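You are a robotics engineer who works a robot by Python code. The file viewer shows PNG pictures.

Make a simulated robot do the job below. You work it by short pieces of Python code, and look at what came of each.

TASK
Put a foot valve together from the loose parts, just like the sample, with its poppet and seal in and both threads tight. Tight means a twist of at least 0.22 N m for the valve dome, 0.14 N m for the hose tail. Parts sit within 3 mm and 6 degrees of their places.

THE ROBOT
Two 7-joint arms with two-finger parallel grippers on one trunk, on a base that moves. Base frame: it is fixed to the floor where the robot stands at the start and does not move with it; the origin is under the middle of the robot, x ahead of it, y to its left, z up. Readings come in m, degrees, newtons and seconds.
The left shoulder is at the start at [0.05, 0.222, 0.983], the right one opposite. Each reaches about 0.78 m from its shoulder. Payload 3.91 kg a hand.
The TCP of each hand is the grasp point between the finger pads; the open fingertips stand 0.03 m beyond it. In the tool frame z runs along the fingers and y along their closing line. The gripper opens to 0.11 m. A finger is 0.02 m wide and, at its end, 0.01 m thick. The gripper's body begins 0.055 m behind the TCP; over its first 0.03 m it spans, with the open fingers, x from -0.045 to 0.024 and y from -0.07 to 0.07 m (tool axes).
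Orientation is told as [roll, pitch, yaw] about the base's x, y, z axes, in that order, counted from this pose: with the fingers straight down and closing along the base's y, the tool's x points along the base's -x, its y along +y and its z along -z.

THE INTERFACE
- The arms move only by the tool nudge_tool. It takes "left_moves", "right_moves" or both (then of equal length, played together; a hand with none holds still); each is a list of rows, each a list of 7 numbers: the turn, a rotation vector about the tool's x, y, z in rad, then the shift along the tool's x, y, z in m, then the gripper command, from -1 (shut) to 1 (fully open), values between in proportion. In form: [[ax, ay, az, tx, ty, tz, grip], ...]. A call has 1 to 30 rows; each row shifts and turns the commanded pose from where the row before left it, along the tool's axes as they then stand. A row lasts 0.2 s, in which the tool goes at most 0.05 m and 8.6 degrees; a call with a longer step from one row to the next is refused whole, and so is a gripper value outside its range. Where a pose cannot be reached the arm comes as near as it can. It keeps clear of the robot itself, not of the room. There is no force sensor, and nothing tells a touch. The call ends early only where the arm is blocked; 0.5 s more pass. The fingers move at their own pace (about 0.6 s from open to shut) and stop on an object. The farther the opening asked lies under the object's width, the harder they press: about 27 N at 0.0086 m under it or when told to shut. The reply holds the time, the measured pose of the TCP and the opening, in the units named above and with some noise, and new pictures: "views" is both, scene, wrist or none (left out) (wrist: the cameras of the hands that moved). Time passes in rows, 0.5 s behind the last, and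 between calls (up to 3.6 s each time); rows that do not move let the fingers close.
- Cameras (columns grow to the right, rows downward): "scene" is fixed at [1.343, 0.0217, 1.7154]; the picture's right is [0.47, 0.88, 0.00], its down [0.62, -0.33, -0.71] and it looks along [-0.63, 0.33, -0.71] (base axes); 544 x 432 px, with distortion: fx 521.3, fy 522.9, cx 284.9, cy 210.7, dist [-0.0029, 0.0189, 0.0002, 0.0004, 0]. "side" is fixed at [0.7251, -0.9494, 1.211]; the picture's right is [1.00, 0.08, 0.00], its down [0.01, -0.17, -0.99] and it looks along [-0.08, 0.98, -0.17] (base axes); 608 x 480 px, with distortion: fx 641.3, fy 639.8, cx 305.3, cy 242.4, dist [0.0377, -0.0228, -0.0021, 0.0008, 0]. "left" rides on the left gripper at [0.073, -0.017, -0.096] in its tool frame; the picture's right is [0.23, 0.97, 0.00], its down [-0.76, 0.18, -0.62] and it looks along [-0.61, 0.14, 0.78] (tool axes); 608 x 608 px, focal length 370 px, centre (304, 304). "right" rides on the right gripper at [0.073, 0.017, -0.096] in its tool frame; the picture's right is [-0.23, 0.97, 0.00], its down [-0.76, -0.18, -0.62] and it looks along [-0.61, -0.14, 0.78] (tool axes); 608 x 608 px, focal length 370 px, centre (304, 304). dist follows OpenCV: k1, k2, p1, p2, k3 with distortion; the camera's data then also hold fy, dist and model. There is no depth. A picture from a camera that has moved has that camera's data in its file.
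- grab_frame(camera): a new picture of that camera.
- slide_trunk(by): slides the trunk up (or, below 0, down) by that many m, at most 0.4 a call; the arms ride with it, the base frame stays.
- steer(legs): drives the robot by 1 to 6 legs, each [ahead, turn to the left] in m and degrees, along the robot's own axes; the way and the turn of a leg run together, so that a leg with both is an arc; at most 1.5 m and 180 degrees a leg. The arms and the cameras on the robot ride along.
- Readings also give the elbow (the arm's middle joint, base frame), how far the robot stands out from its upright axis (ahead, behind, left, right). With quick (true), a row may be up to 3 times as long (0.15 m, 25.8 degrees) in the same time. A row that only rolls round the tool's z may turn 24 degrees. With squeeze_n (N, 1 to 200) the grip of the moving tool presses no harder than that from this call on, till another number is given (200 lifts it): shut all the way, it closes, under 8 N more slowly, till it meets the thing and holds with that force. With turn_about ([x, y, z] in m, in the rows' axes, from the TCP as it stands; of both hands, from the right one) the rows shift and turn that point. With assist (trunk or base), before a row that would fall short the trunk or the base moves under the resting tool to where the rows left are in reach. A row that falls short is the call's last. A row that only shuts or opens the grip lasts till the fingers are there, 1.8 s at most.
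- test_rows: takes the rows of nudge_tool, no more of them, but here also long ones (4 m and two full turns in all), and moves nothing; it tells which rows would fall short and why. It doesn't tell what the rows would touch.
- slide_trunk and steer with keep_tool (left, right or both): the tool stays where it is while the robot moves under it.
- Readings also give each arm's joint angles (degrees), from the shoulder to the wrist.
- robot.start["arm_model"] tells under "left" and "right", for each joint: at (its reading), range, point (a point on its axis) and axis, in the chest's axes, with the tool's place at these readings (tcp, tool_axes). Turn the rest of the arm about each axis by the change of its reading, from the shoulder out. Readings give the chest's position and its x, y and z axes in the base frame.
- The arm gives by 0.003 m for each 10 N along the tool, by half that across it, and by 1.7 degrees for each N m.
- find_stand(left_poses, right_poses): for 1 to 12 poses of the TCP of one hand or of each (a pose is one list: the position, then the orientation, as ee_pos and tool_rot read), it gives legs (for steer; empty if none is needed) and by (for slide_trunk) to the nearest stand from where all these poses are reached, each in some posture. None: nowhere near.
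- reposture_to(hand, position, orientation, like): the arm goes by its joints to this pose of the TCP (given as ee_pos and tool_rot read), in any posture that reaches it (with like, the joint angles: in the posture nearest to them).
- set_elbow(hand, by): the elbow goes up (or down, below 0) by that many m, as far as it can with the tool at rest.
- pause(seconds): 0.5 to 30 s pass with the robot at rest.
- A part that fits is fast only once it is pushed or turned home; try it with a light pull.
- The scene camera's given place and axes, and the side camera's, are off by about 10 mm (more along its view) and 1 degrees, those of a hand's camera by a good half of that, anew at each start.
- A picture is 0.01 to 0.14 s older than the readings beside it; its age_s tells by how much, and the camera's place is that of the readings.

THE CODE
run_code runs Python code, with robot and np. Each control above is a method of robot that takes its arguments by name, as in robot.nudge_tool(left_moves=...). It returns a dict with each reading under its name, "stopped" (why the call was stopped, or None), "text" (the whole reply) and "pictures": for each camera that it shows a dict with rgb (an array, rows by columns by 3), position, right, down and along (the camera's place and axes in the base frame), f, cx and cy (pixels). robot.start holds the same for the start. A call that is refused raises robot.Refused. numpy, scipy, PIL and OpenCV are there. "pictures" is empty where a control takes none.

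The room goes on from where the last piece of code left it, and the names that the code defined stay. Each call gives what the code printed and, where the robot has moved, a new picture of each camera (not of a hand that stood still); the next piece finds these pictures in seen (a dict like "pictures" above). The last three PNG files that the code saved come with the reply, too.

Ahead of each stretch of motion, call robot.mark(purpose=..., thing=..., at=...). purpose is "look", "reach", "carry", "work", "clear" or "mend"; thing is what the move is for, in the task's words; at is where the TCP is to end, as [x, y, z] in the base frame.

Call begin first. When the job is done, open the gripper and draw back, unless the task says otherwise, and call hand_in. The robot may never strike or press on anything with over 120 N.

Request:
begin()

```text
The code runs in /workdir/runs/start0.
clock: 0.0
left_ee_pos: [0.3572, 0.3975, 1.0965]
left_tool_rot: [0.0, -0.1, 0.0]
left_opening: 0.1099
left_joint angles: [-7.1, 130.7, 28.3, 82.9, 130.3, -109.0, 13.0]
left_elbow: [0.0924, 0.4432, 1.1802]
right_ee_pos: [0.2761, 0.0492, 1.1053]
right_tool_rot: [0.0, 0.0, 0.0]
right_opening: 0.11
right_joint angles: [125.6, 0.5, -65.8, 80.9, -54.8, 115.2, -83.5]
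right_elbow: [0.2875, -0.2069, 1.1624]
trunk travel left (down, up): [-0.225, 0.257]
robot x, y, heading: [-0.001, 0.0016, -0.0]
stands out: [0.402, 0.293, 0.511, 0.293]
chest position: [-0.0007, -0.0006, 0.9844]
chest axes: [[1.0, 0.0, 0.0], [0.0, 1.0, 0.0], [0.0, 0.0, 1.0]]
at 0 s; pictures: scene, right, left, side
```

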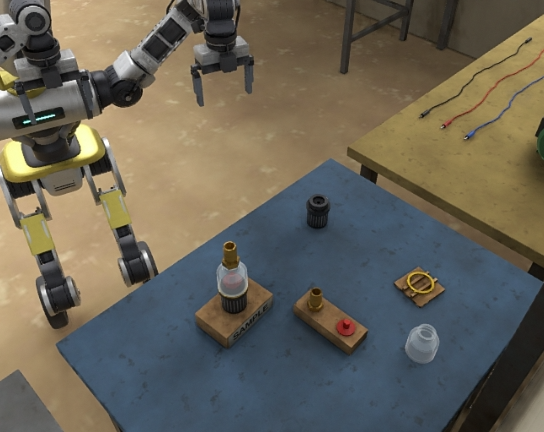

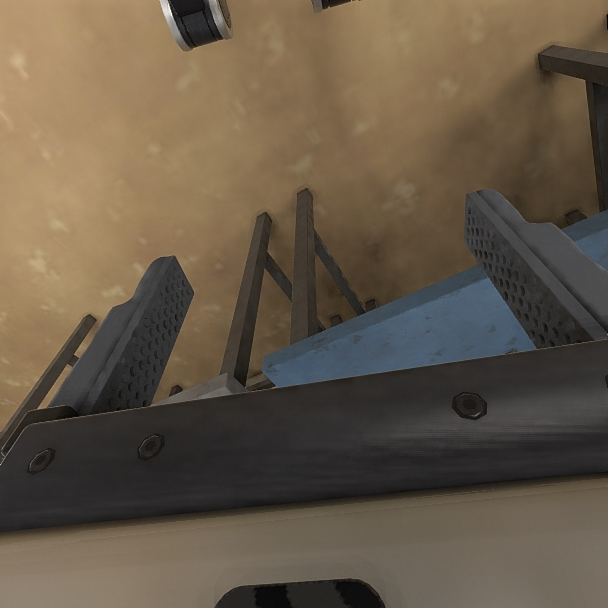

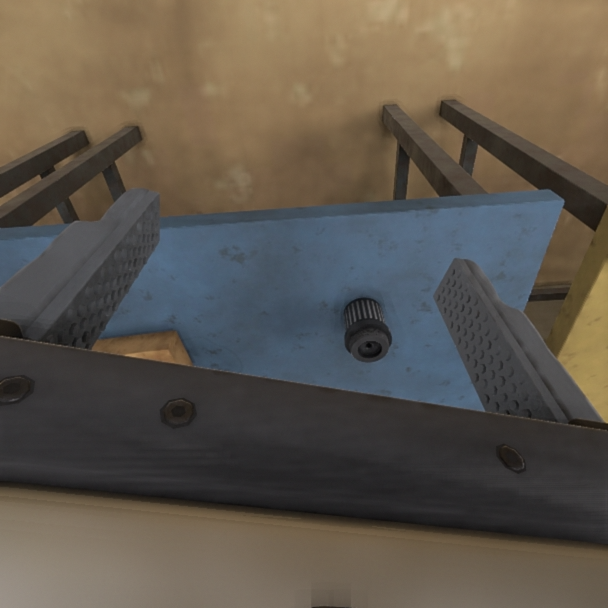

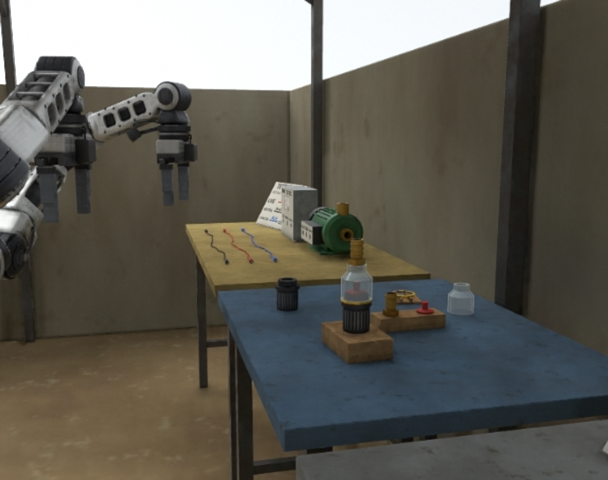

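```python
import cv2, json
from PIL import Image
S=robot.start
print(S.keys())
for k,v in S['pictures'].items():
    print(k,{a:(b if a!='rgb' else b.shape) for a,b in v.items()})
print(S['arm_model'])
def crop(p,x0,y0,x1,y1,s,name):
    im=Image.fromarray(p['rgb'] if isinstance(p,dict) else p).crop((x0,y0,x1,y1)).resize(((x1-x0)*s,(y1-y0)*s),Image.BICUBIC); im.save(name)
crop(S['pictures']['scene'],180,180,460,380,4,'a.png')
crop(S['pictures']['side'],260,220,490,380,5,'b.png')
crop(S['pictures']['left'],310,270,430,390,7,'c.png')
```

```text
dict_keys(['stopped', 'text', 'clock', 'left_ee_pos', 'left_tool_rot', 'left_opening', 'left_joint angles', 'left_elbow', 'right_ee_pos', 'right_tool_rot', 'right_opening', 'right_joint angles', 'right_elbow', 'trunk travel left (down, up)', 'robot x, y, heading', 'stands out', 'chest position', 'chest axes', 'pictures', 'arm_model'])
scene {'position': array([1.343 , 0.0217, 1.7154]), 'right': array([0.4662, 0.8847, 0.    ]), 'down': array([ 0.6238, -0.3287, -0.7091]), 'along': array([-0.6274,  0.3306, -0.7051]), 'f': 521.3, 'cx': 284.9, 'cy': 210.7, 'fy': 522.9, 'dist': array([-0.0029,  0.0189,  0.0002,  0.0004,  0.    ]), 'model': 'radial', 'age_s': 0.073, 'rgb': (432, 544, 3)}
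right {'position': array([0.2025, 0.0667, 1.2012]), 'right': array([2.260e-01, 9.742e-01, 1.000e-04]), 'down': array([ 0.7623, -0.1769,  0.6226]), 'along': array([ 0.6064, -0.1406, -0.7825]), 'f': 370.2, 'cx': 304.0, 'cy': 304.0, 'age_s': 0.052, 'rgb': (608, 608, 3)}
left {'position': array([0.2833, 0.379 , 1.1919]), 'right': array([-2.288e-01,  9.735e-01,  2.000e-04]), 'down': array([0.7615, 0.1788, 0.6231]), 'along': array([ 0.6065,  0.1426, -0.7822]), 'f': 370.2, 'cx': 304.0, 'cy': 304.0, 'age_s': 0.032, 'rgb': (608, 608, 3)}
side {'position': array([ 0.7251, -0.9494,  1.211 ]), 'right': array([0.997 , 0.0777, 0.    ]), 'down': array([ 0.013 , -0.1667, -0.9859]), 'along': array([-0.0766,  0.9829, -0.1672]), 'f': 641.3, 'cx': 305.3, 'cy': 242.4, 'fy': 639.8, 'dist': array([ 0.0377, -0.0228, -0.0021,  0.0008,  0.    ]), 'model': 'radial', 'age_s': 0.067, 'rgb': (480, 608, 3)}
{'left': {'at': [-7.11, 130.69, 28.26, 82.89, 130.29, -108.97, 13.0], 'range': [[-66.0, 170.0], [-23.0, 147.0], [-147.0, 147.0], [2.0, 144.0], [-164.0, 164.0], [-115.0, 115.0], [-172.0, 172.0]], 'point': [[0.05, 0.1578, 0.0], [0.05, 0.2222, 0.0], [0.0572, 0.2899, 0.0578], [0.0924, 0.4417, 0.1975], [0.1767, 0.438, 0.2397], [0.3571, 0.3963, 0.3034], [0.3571, 0.3963, 0.2484]], 'axis': [[0.0, -1.0, 0.0], [0.9923, 0.0, -0.1239], [-0.0808, -0.7582, -0.6469], [0.387, 0.5743, -0.7214], [-0.9215, 0.2125, -0.3252], [-0.2247, -0.9744, 0.0001], [-0.0002, 0.0002, 1.0]], 'slides': [False, False, False, False, False, False, False], 'tcp': [0.3571, 0.3963, 0.1134], 'tool_axes': [[-1.0, -0.0003, -0.0002], [-0.0003, 1.0, -0.0002], [0.0002, -0.0002, -1.0]]}, 'right': {'at': [125.55, 0.45, -65.78, 80.95, -54.84, 115.16, -83.54], 'range': [[-66.0, 170.0], [-23.0, 147.0], [-147.0, 147.0], [2.0, 144.0], [-164.0, 164.0],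 [-115.0, 115.0], [-172.0, 172.0]], 'point': [[0.05, -0.1578, 0.0], [0.05, -0.2222, 0.0], [0.1226, -0.2229, 0.0519], [0.2875, -0.2063, 0.1798], [0.2949, -0.1265, 0.2294], [0.2749, 0.0496, 0.3127], [0.2749, 0.0496, 0.2577]], 'axis': [[0.0, -1.0, 0.0], [0.5815, 0.0, -0.8136], [0.8135, -0.0079, 0.5815], [-0.5329, -0.4103, 0.7401], [-0.1018, 0.8993, 0.4252], [-0.9936, -0.1126, 0.0001], [-0.0001, 0.0, -1.0]], 'slides': [False, False, False, False, False, False, False], 'tcp': [0.2749, 0.0496, 0.1227], 'tool_axes': [[-1.0, -0.0001, 0.0001], [-0.0001, 1.0, 0.0], [-0.0001, 0.0, -1.0]]}}
at 0 s; pictures: a.png, b.png, c.png
```

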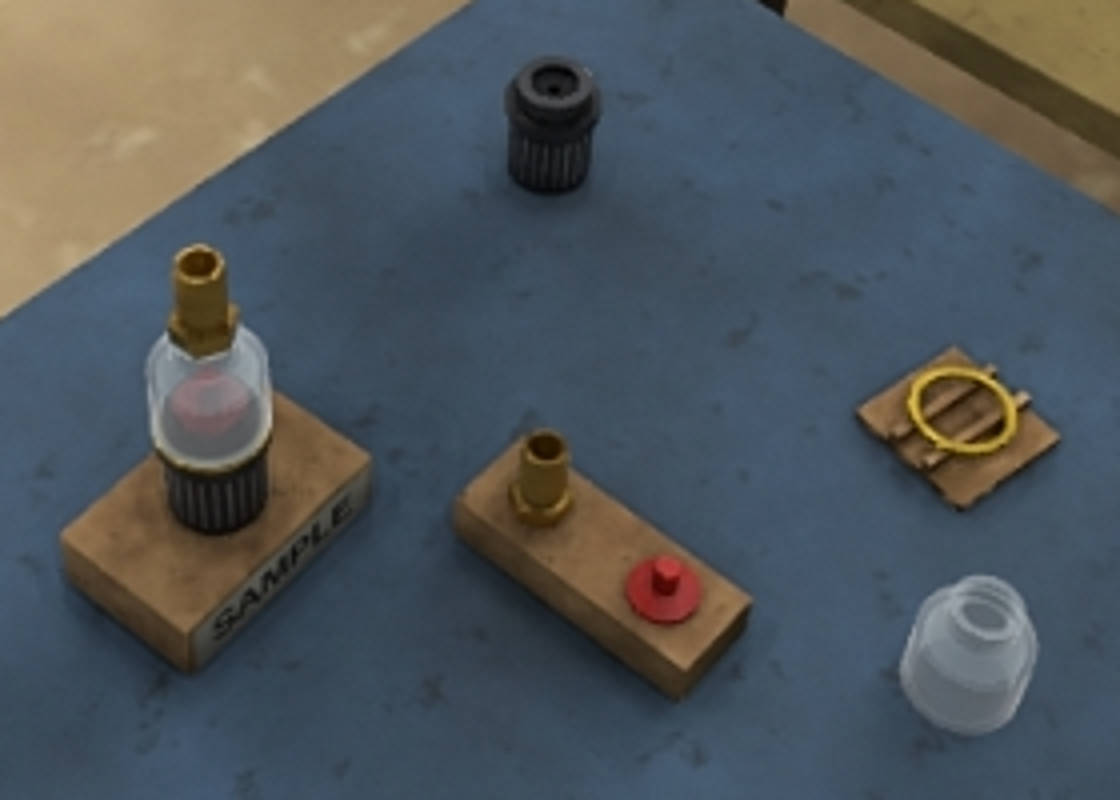

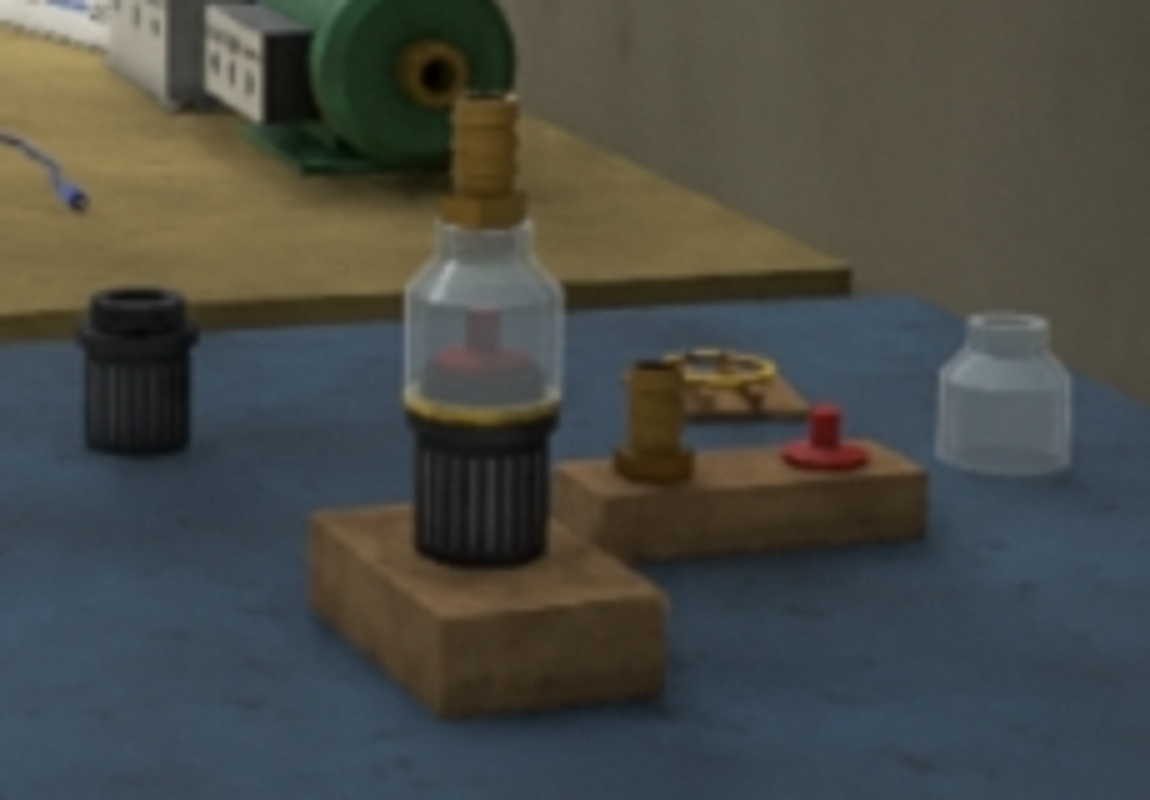

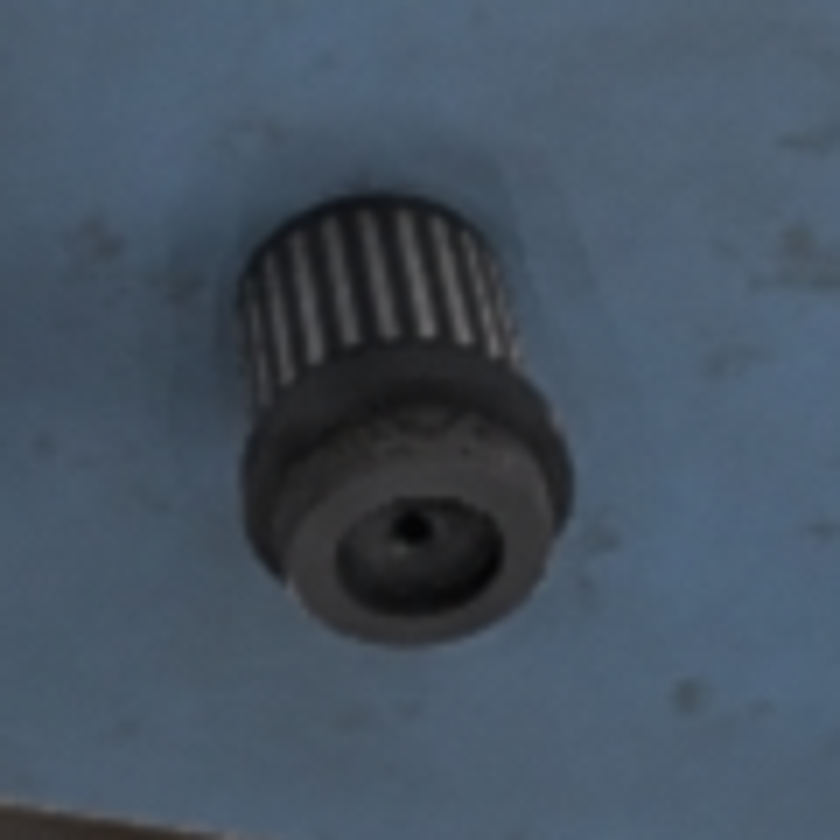

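```python
def avg(cam,n=10):
    ims=[];p=None
    for i in range(n):
        r=robot.grab_frame(camera=cam); p=r['pictures'][cam]; ims.append(p['rgb'].astype(float))
    p=dict(p); p['rgb']=np.clip(np.mean(ims,0),0,255).astype(np.uint8); p['rgbf']=np.mean(ims,0)
    return p,r
SC,r=avg('scene'); SD,r=avg('side'); L0,r=avg('left',6); R0,r=avg('right',3)
print(r['text'])
def crop(p,x0,y0,x1,y1,s,name,gam=1.0,grid=10,pts=None):
    a=p['rgb'] if isinstance(p,dict) else p
    a=a[max(y0,0):y1,max(x0,0):x1]
    x0=max(x0,0);y0=max(y0,0)
    a=(255*(a/255.)**gam).astype(np.uint8)
    im=cv2.resize(a,None,fx=s,fy=s,interpolation=cv2.INTER_CUBIC)
    if grid:
        for x in range((x0//grid+1)*grid,x1,grid):
            X=int((x-x0+.5)*s); cv2.line(im,(X,0),(X,8),(255,255,0),1); cv2.putText(im,str(x),(X-12,20),0,0.4,(255,255,0),1)
        for y in range((y0//grid+1)*grid,y1,grid):
            Y=int((y-y0+.5)*s); cv2.line(im,(0,Y),(8,Y),(255,255,0),1); cv2.putText(im,str(y),(10,Y+4),0,0.4,(255,255,0),1)
    if pts is not None:
        for q in pts:
            cv2.circle(im,(int((q[0]-x0+.5)*s),int((q[1]-y0+.5)*s)),1,(0,255,0),-1)
    Image.fromarray(im).save(name)
crop(SD,330,230,390,345,9,'a.png',0.7)
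crop(SD,375,275,485,340,10,'b.png',0.7)
crop(SC,385,255,455,370,9,'c.png',0.7)
```

```text
taken
at 0 s; pictures: a.png, b.png, c.png
```

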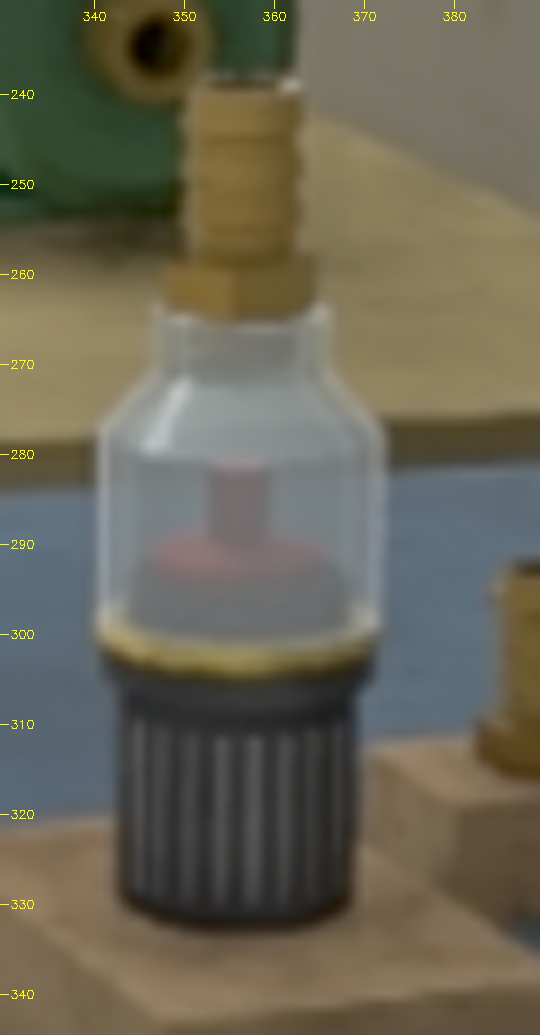

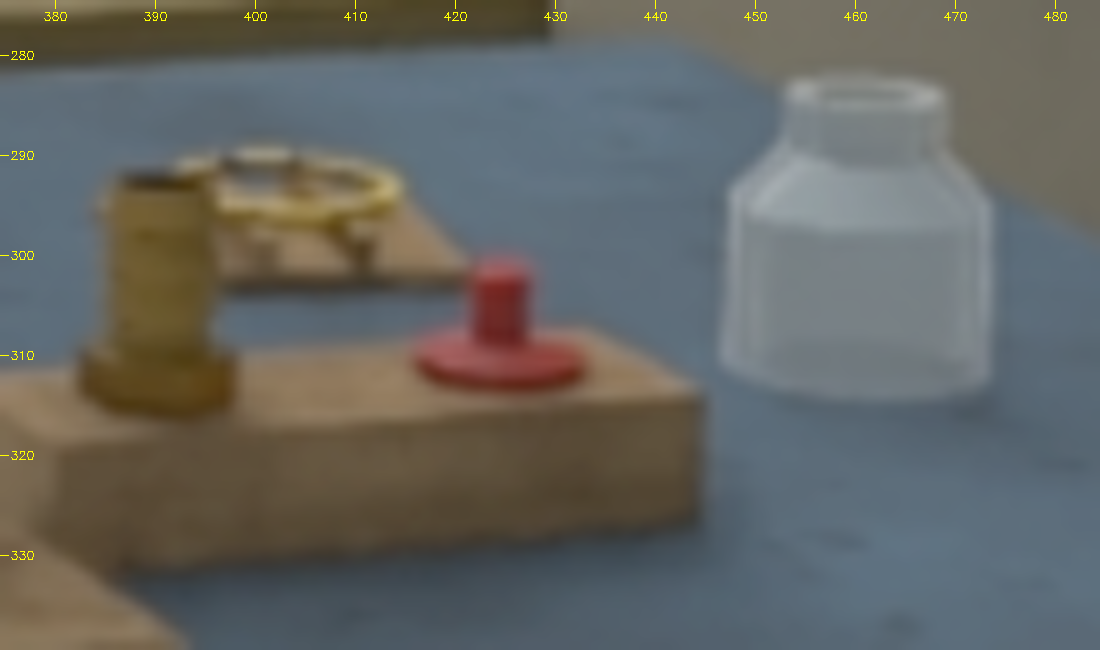

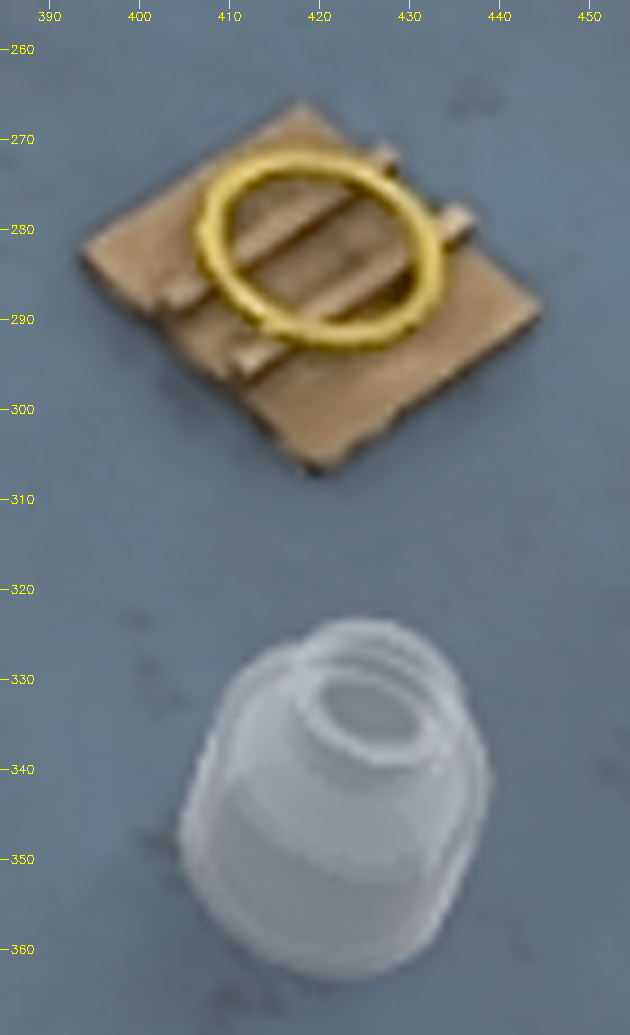

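```python
crop(SC,190,230,290,355,8,'a.png',0.7)
crop(SC,285,185,375,360,6,'b.png',0.7)
crop(SD,265,268,310,320,16,'c.png',0.6)
```

```text
at 0 s; pictures: a.png, b.png, c.png
```

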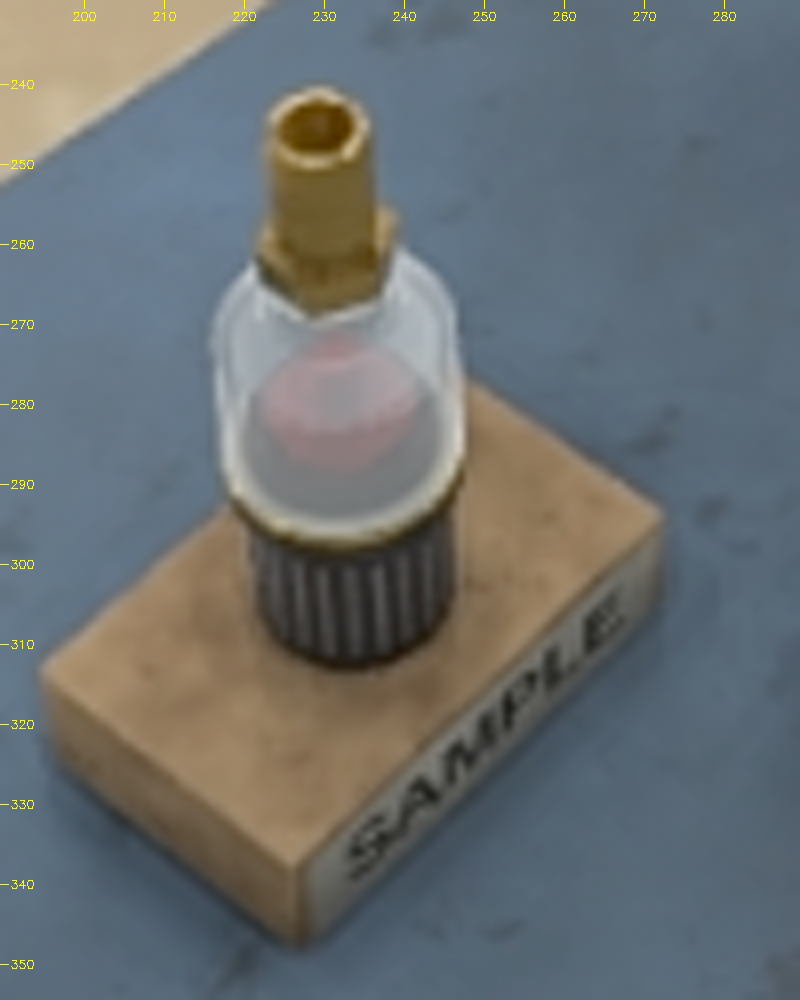

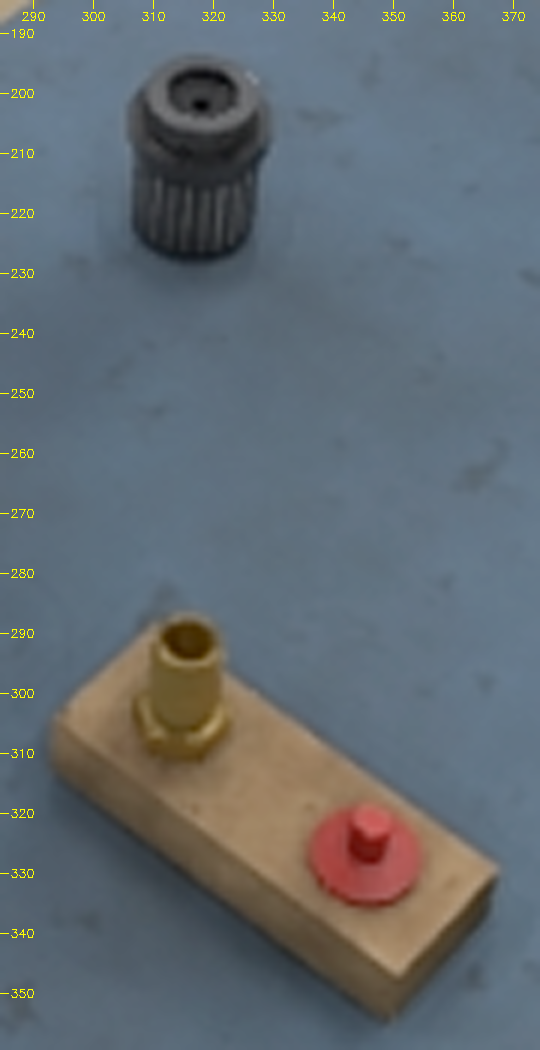

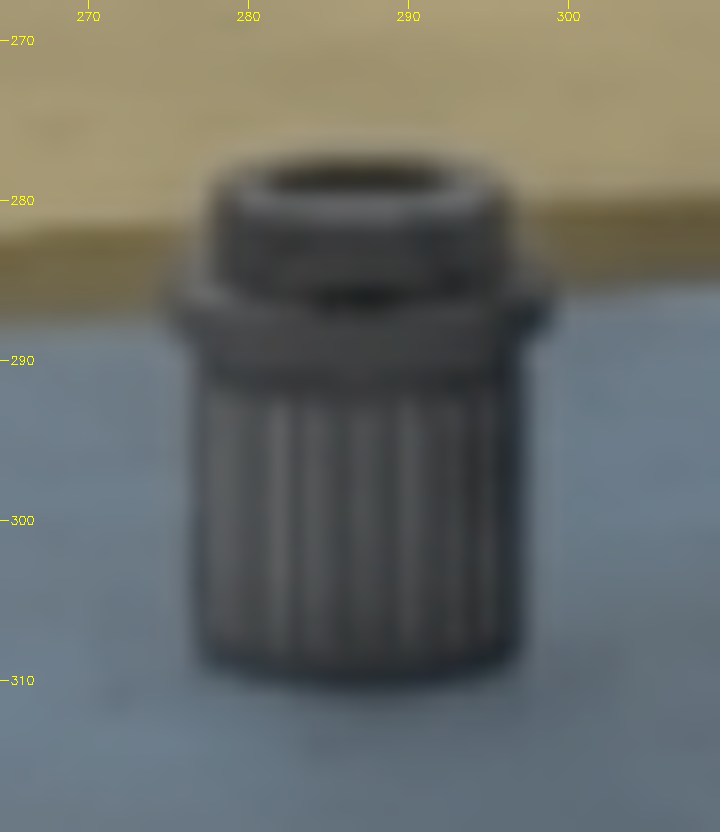

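```python
from scipy.spatial.transform import Rotation as Rot
from scipy.optimize import least_squares
np.set_printoptions(precision=4,suppress=True,linewidth=150)
def camR(p): return np.array([p['right'],p['down'],p['along']],float)
def KD(p):
    return np.array([[p['f'],0,p['cx']],[0,p.get('fy',p['f']),p['cy']],[0,0,1.]]), np.array(p.get('dist',np.zeros(5)),float)
def ray(p,uv):
    K,D=KD(p); x=cv2.undistortPoints(np.array([[uv]],float),K,D)[0,0]
    d=camR(p).T@np.array([x[0],x[1],1]); return np.array(p['position'],float),d/np.linalg.norm(d)
def proj(p,X):
    X=np.atleast_2d(np.array(X,float)); K,D=KD(p); Y=(X-p['position'])@camR(p).T
    return cv2.projectPoints(Y,np.zeros(3),np.zeros(3),K,D)[0][:,0]
def tri(*obs):
    A=np.zeros((3,3));b=np.zeros(3);rs=[ray(p,uv) for p,uv in obs]
    for o,d in rs:
        M=np.eye(3)-np.outer(d,d);A+=M;b+=M@o
    X=np.linalg.solve(A,b)
    return X,[round(float(np.linalg.norm(np.cross(X-o,d))),4) for o,d in rs]
def onz(p,uv,z):
    o,d=ray(p,uv); return o+d*(z-o[2])/d[2]
P={'stail':((229,245.3),(356.5,238.7)),'tail':((315.8,290.8),(390.7,292.3)),'pop':((346.3,321.3),(424.7,301.2)),'body':((318.2,200),(287,279)),
'dome':((426.5,329),(461,284)),'seal':((420.3,282.2),(402.5,293)),'blk1':((351,347),(444.7,314.3)),'blk1b':((349.5,355),(444.5,327)),'blk2':((293.5,304.5),(380,319)),'sb':((226.5,338),(393.5,339)),'sb2':((194.5,313.5),(348,343.5)),
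'tabc':((332,159),(218,292)),'tabc2':((57,344),(287,431))}
for k,(a,b) in P.items(): print(k,tri((SC,a),(SD,b)))
print(tri((SC,(318.2,200)),(L0,(369.5,348.8))),tri((SD,(287,279)),(L0,(369.5,348.8))))
print(tri((SC,(332,159)),(L0,(563,200))),tri((SD,(218,292)),(L0,(563,200))))
print(tri((SC,(57,344)),(R0,(262,370))),tri((SD,(287,431)),(R0,(262,370))))
tips=[[0.3572,0.3975+s*0.06,1.0665] for s in(-1,1)]+[[0.2761,0.0492+s*.06,1.0753] for s in (-1,1)]
print(proj(SC,tips),proj(SD,tips))
crop(SC,180,30,270,120,10,'a.png',0.8,pts=proj(SC,tips))
crop(SD,30,130,210,240,6,'b.png',0.8,pts=proj(SD,tips))
```

```text
stail (array([0.7359, 0.2245, 1.0128]), [0.0099, 0.0099])
tail (array([0.8105, 0.3694, 0.876 ]), [0.0107, 0.0107])
pop (array([0.8853, 0.396 , 0.8512]), [0.0114, 0.0114])
body (array([0.5767, 0.5116, 0.8662]), [0.0119, 0.0119])
dome (array([0.9787, 0.5156, 0.8636]), [0.0099, 0.0099])
seal (array([0.8555, 0.6081, 0.8141]), [0.0131, 0.0131])
blk1 (array([0.9264, 0.383 , 0.8274]), [0.0111, 0.0111])
blk1b (array([0.927 , 0.3821, 0.7997]), [0.0113, 0.0113])
blk2 (array([0.7884, 0.3313, 0.8281]), [0.0115, 0.0115])
sb (array([0.8051, 0.1759, 0.8383]), [0.0092, 0.0092])
sb2 (array([0.7235, 0.141 , 0.8386]), [0.0097, 0.0097])
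tabc (array([0.3768, 0.677 , 0.7874]), [0.0145, 0.0145])
tabc2 (array([ 0.6403, -0.1222,  0.8003]), [0.0066, 0.0066])
(array([0.5844, 0.5224, 0.8622]), [0.0123, 0.0123]) (array([0.5704, 0.5263, 0.8756]), [0.0056, 0.0056])
(array([0.3816, 0.691 , 0.7821]), [0.0149, 0.0149]) (array([0.3711, 0.6915, 0.7985]), [0.0081, 0.0081])
(array([ 0.6431, -0.1159,  0.7894]), [0.0087, 0.0087]) (array([ 0.6337, -0.1038,  0.7963]), [0.0007, 0.0007])
[[205.3646  96.1868]
 [253.2923  83.002 ]
 [ 37.8351 116.0527]
 [ 94.5553 101.4081]] [[175.2269 204.957 ]
 [190.1105 199.1167]
 [ 58.9491 223.4941]
 [ 91.0884 213.8636]]
at 0 s; pictures: a.png, b.png
```

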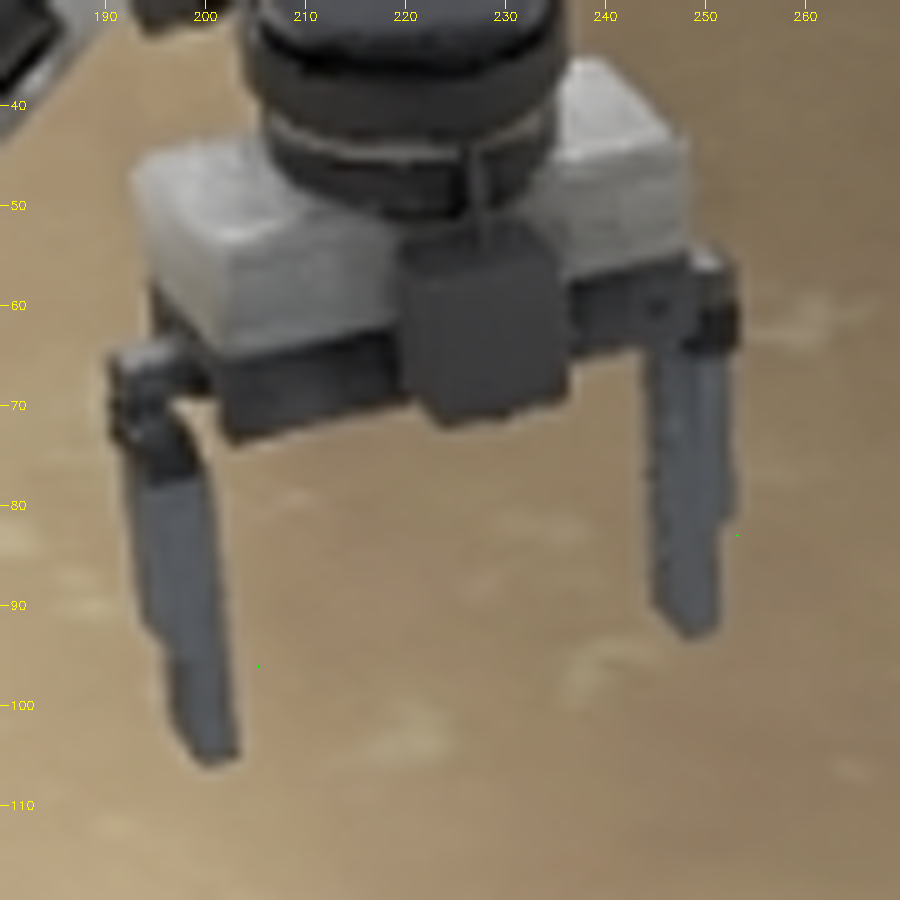

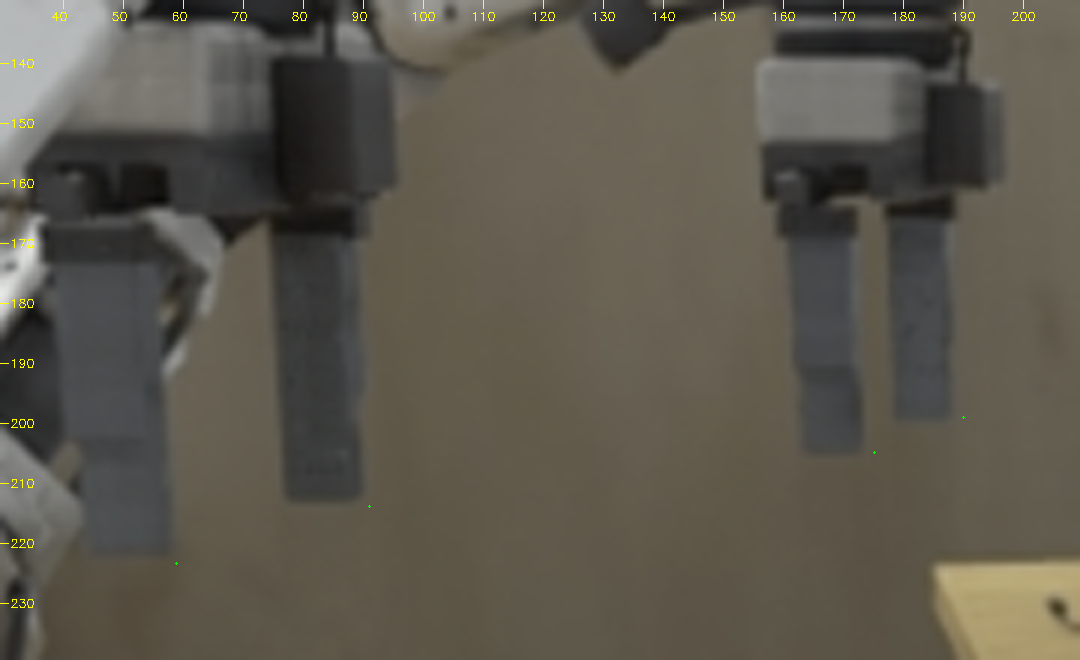

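```python
crop(SC,0,0,200,340,4,'a.png',0.8,grid=20)
crop(L0,0,170,200,370,5,'b.png',0.7)
crop(L0,400,230,608,430,5,'c.png',0.7)
def pose(p,yaw=0,roll=0,pitch=0): return list(p)+[roll,pitch,yaw]
for nm,lp in {'dome':[pose([0.979,0.516,0.86],18)],'all':[pose([0.979,0.516,0.86],18),pose([0.856,0.61,0.84],18),pose([0.81,0.37,0.87],18),pose([0.58,0.52,0.92],18)]}.items():
    try:
        print(nm,'L',robot.find_stand(left_poses=lp)['text'])
        print(nm,'R',robot.find_stand(right_poses=lp)['text'])
    except Exception as e: print(e)
```

```text
dome L legs: [[0.0, 38.7], [0.4802, 0.0], [0.0, -68.7]]
by: -0.1
dome R legs: [[0.0, 38.7], [0.4802, 0.0], [0.0, 51.3]]
by: -0.1
all L legs: [[0.0, 38.7], [0.4802, 0.0], [0.0, -68.7]]
by: -0.1
all R legs: [[0.0, 38.7], [0.4802, 0.0], [0.0, 51.3]]
by: -0.1
at 0 s; pictures: scene, side, a.png, b.png, c.png
```

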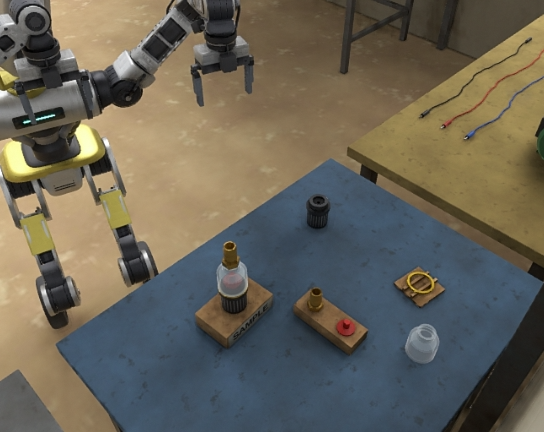

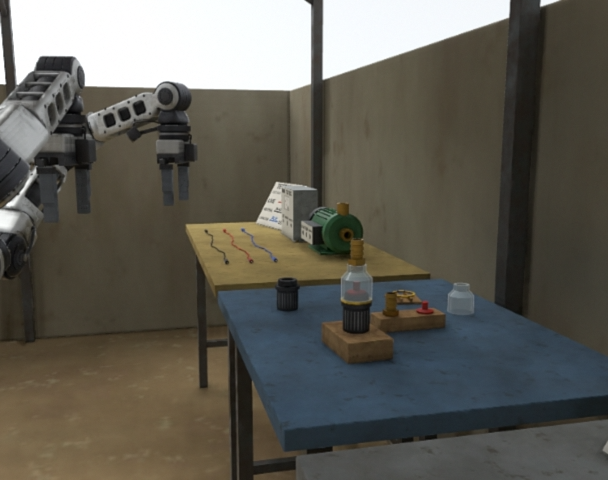

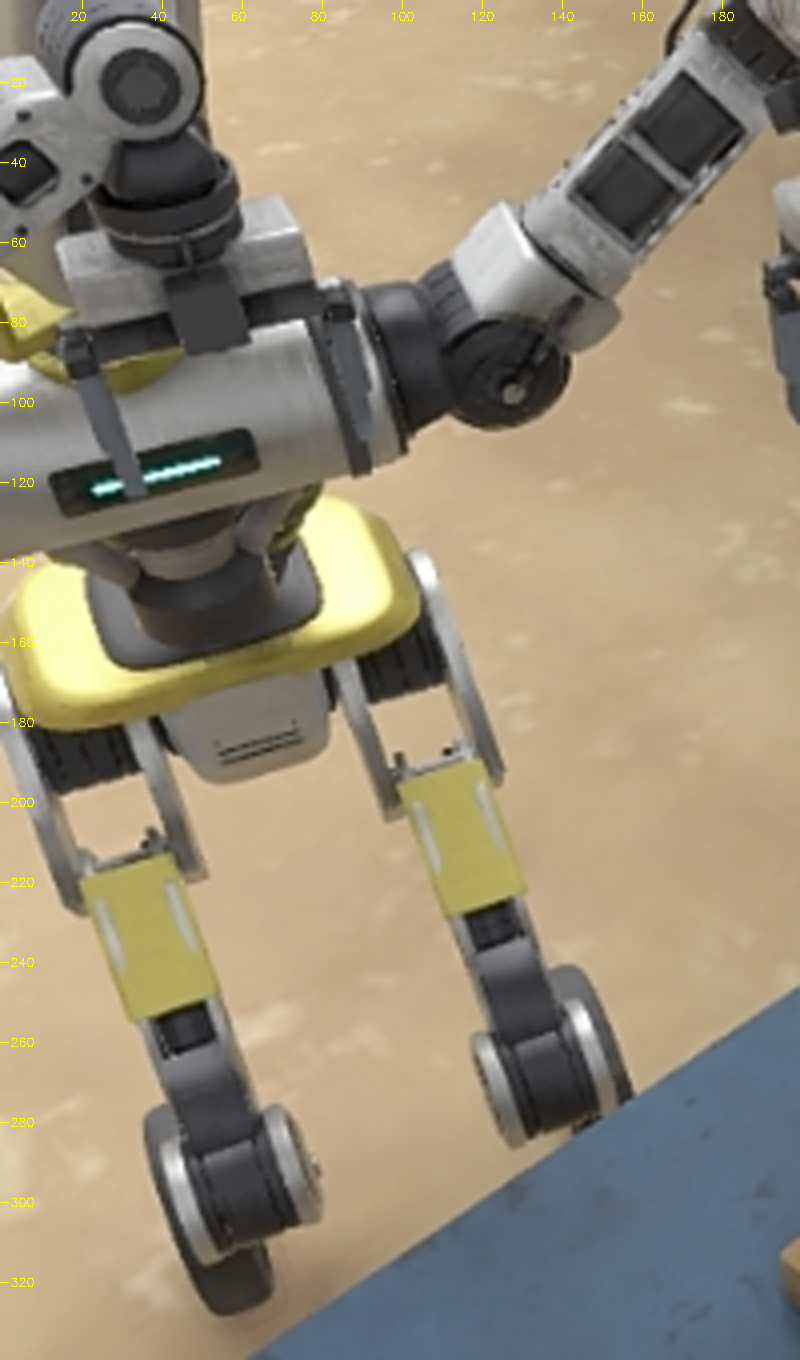

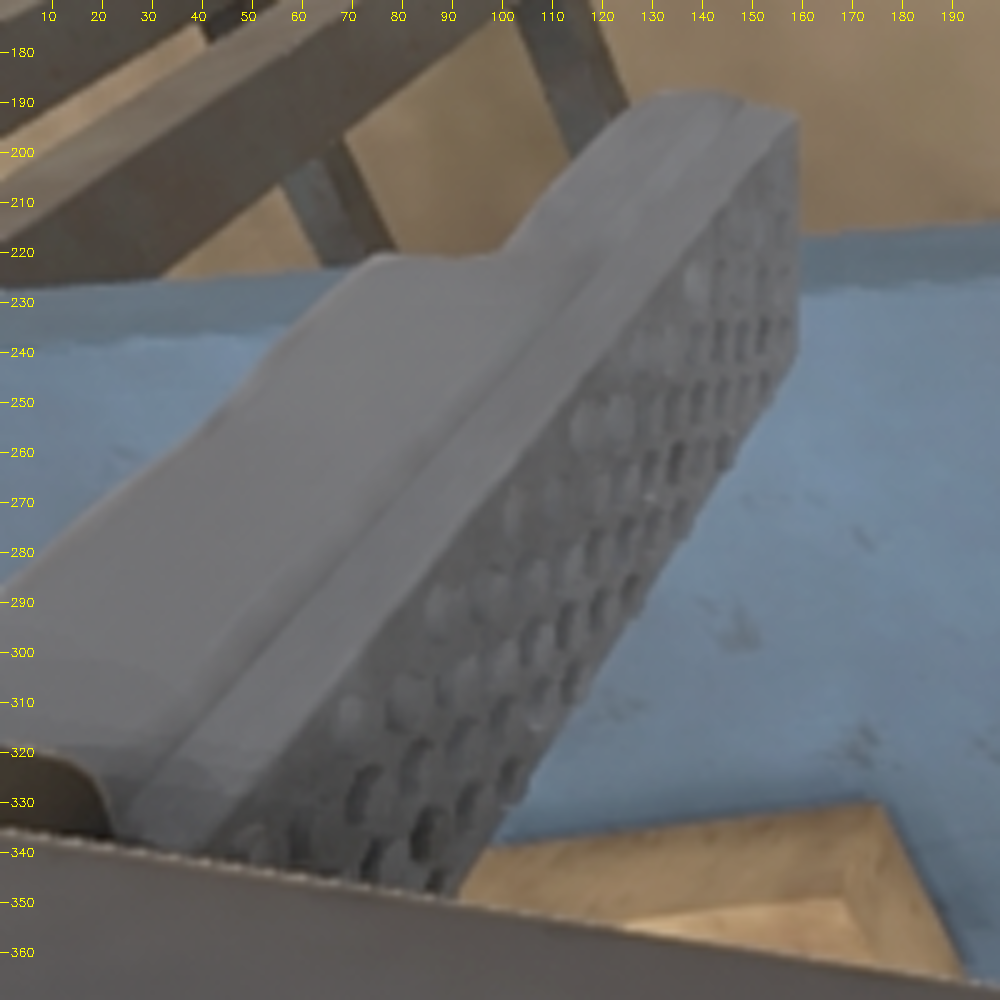

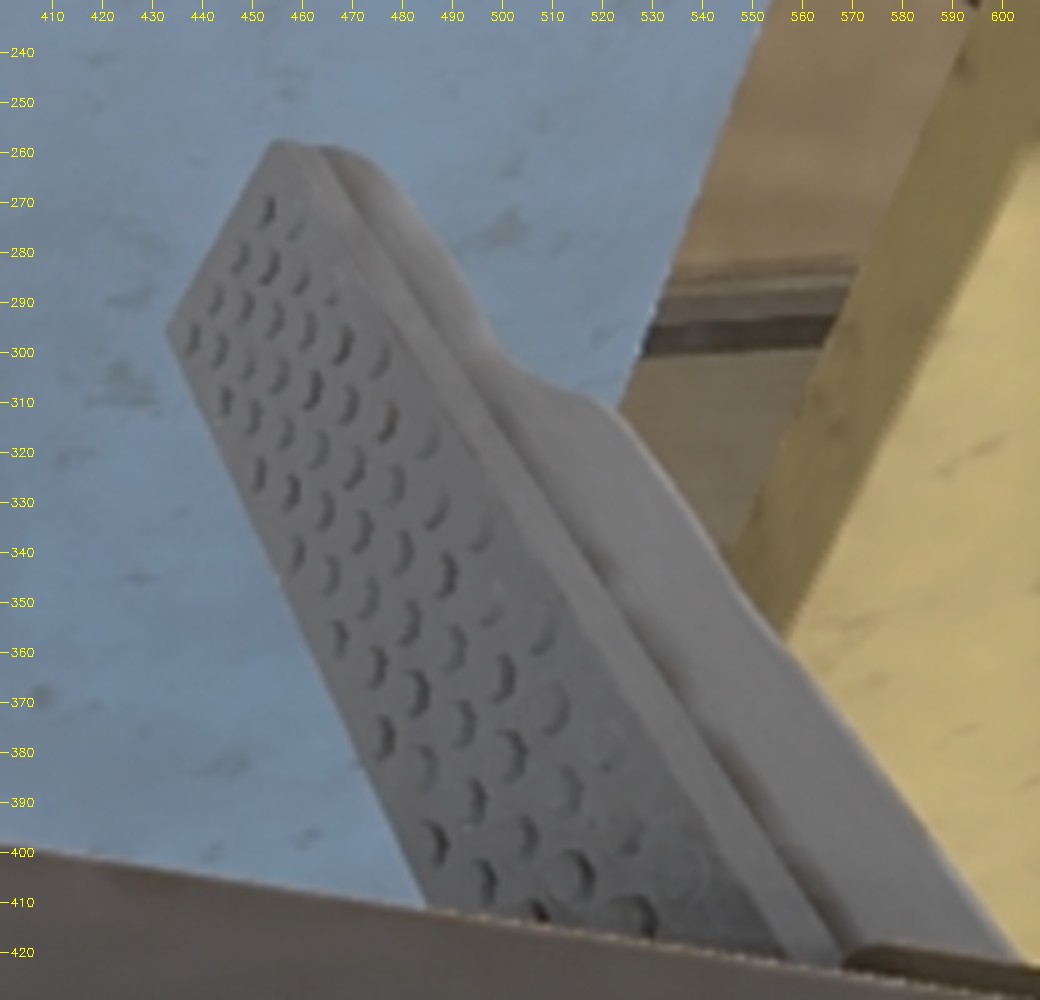

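```python
def sym(a,b,p=SC):
    o1,d1=ray(p,a);o2,d2=ray(p,b);M=np.array([1,-1,1]);o2=o2*M;d2=d2*M
    A=np.zeros((3,3));bb=np.zeros(3)
    for o,d in((o1,d1),(o2,d2)):
        N=np.eye(3)-np.outer(d,d);A+=N;bb+=N@o
    return np.linalg.solve(A,bb)
SC2=dict(SC); SC2['cx']=SC['cx']-5; SC2['cy']=SC['cy']+9
for a,b in [((20.5,219),(120,189)),((41.5,213),(99,195)),((34,254),(130.5,222)),((53.5,248.5),(111.5,228)),((10,180),(103,155)),((12,119),(62,107)),((53,315),(146,280))]:
    print(sym(a,b,SC2))
def toolcam(p,pos,rpy):
    Rt=toolR(rpy); q=dict(p)
    q['position']=Rt.T@(p['position']-pos)
    for k in('right','down','along'): q[k]=Rt.T@p[k]
    return q
R00=np.diag([-1.,1,-1])
def toolR(rpy): return Rot.from_euler('xyz',rpy,degrees=True).as_matrix()@R00
LT=toolcam(L0,np.array(S['left_ee_pos']),S['left_tool_rot']); RT=toolcam(R0,np.array(S['right_ee_pos']),S['right_tool_rot'])
print({k:v for k,v in LT.items() if k in('position','right','down','along')})
tp=[[sx*.01,sy*.055,.03] for sy in(-1,1) for sx in(1,-1)]
print(proj(LT,tp),proj(RT,tp))
crop(R0,30,230,230,430,5,'b.png',0.7)
crop(R0,420,170,608,370,5,'c.png',0.7)
print(robot.test_rows(left_moves=[[0,0,0,0,0,0.05,1]])['text'])
```

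```text
[-0.0905 -0.1607  0.5396]
[ 0.0944 -0.0811  0.6914]
[ 0.1023 -0.1451  0.5579]
[ 0.2291 -0.0789  0.6751]
[-0.0865 -0.1387  0.696 ]
[-0.175  -0.0717  0.8402]
[ 0.6538 -0.0884  0.9126]
{'position': array([ 0.0737, -0.0185, -0.0955]), 'right': array([ 0.2288,  0.9735, -0.0006]), 'down': array([-0.7626,  0.1788, -0.6218]), 'along': array([-0.6051,  0.1426,  0.7833])}
[[162.9014 202.8668]
 [162.9963 250.6472]
 [446.9227 263.0384]
 [425.4533 301.5525]] [[162.5621 261.0728]
 [183.8202 299.7458]
 [446.9375 201.3842]
 [446.519  249.2418]]
every row is in reach
at 0 s; pictures: scene, side, b.png, c.png
```

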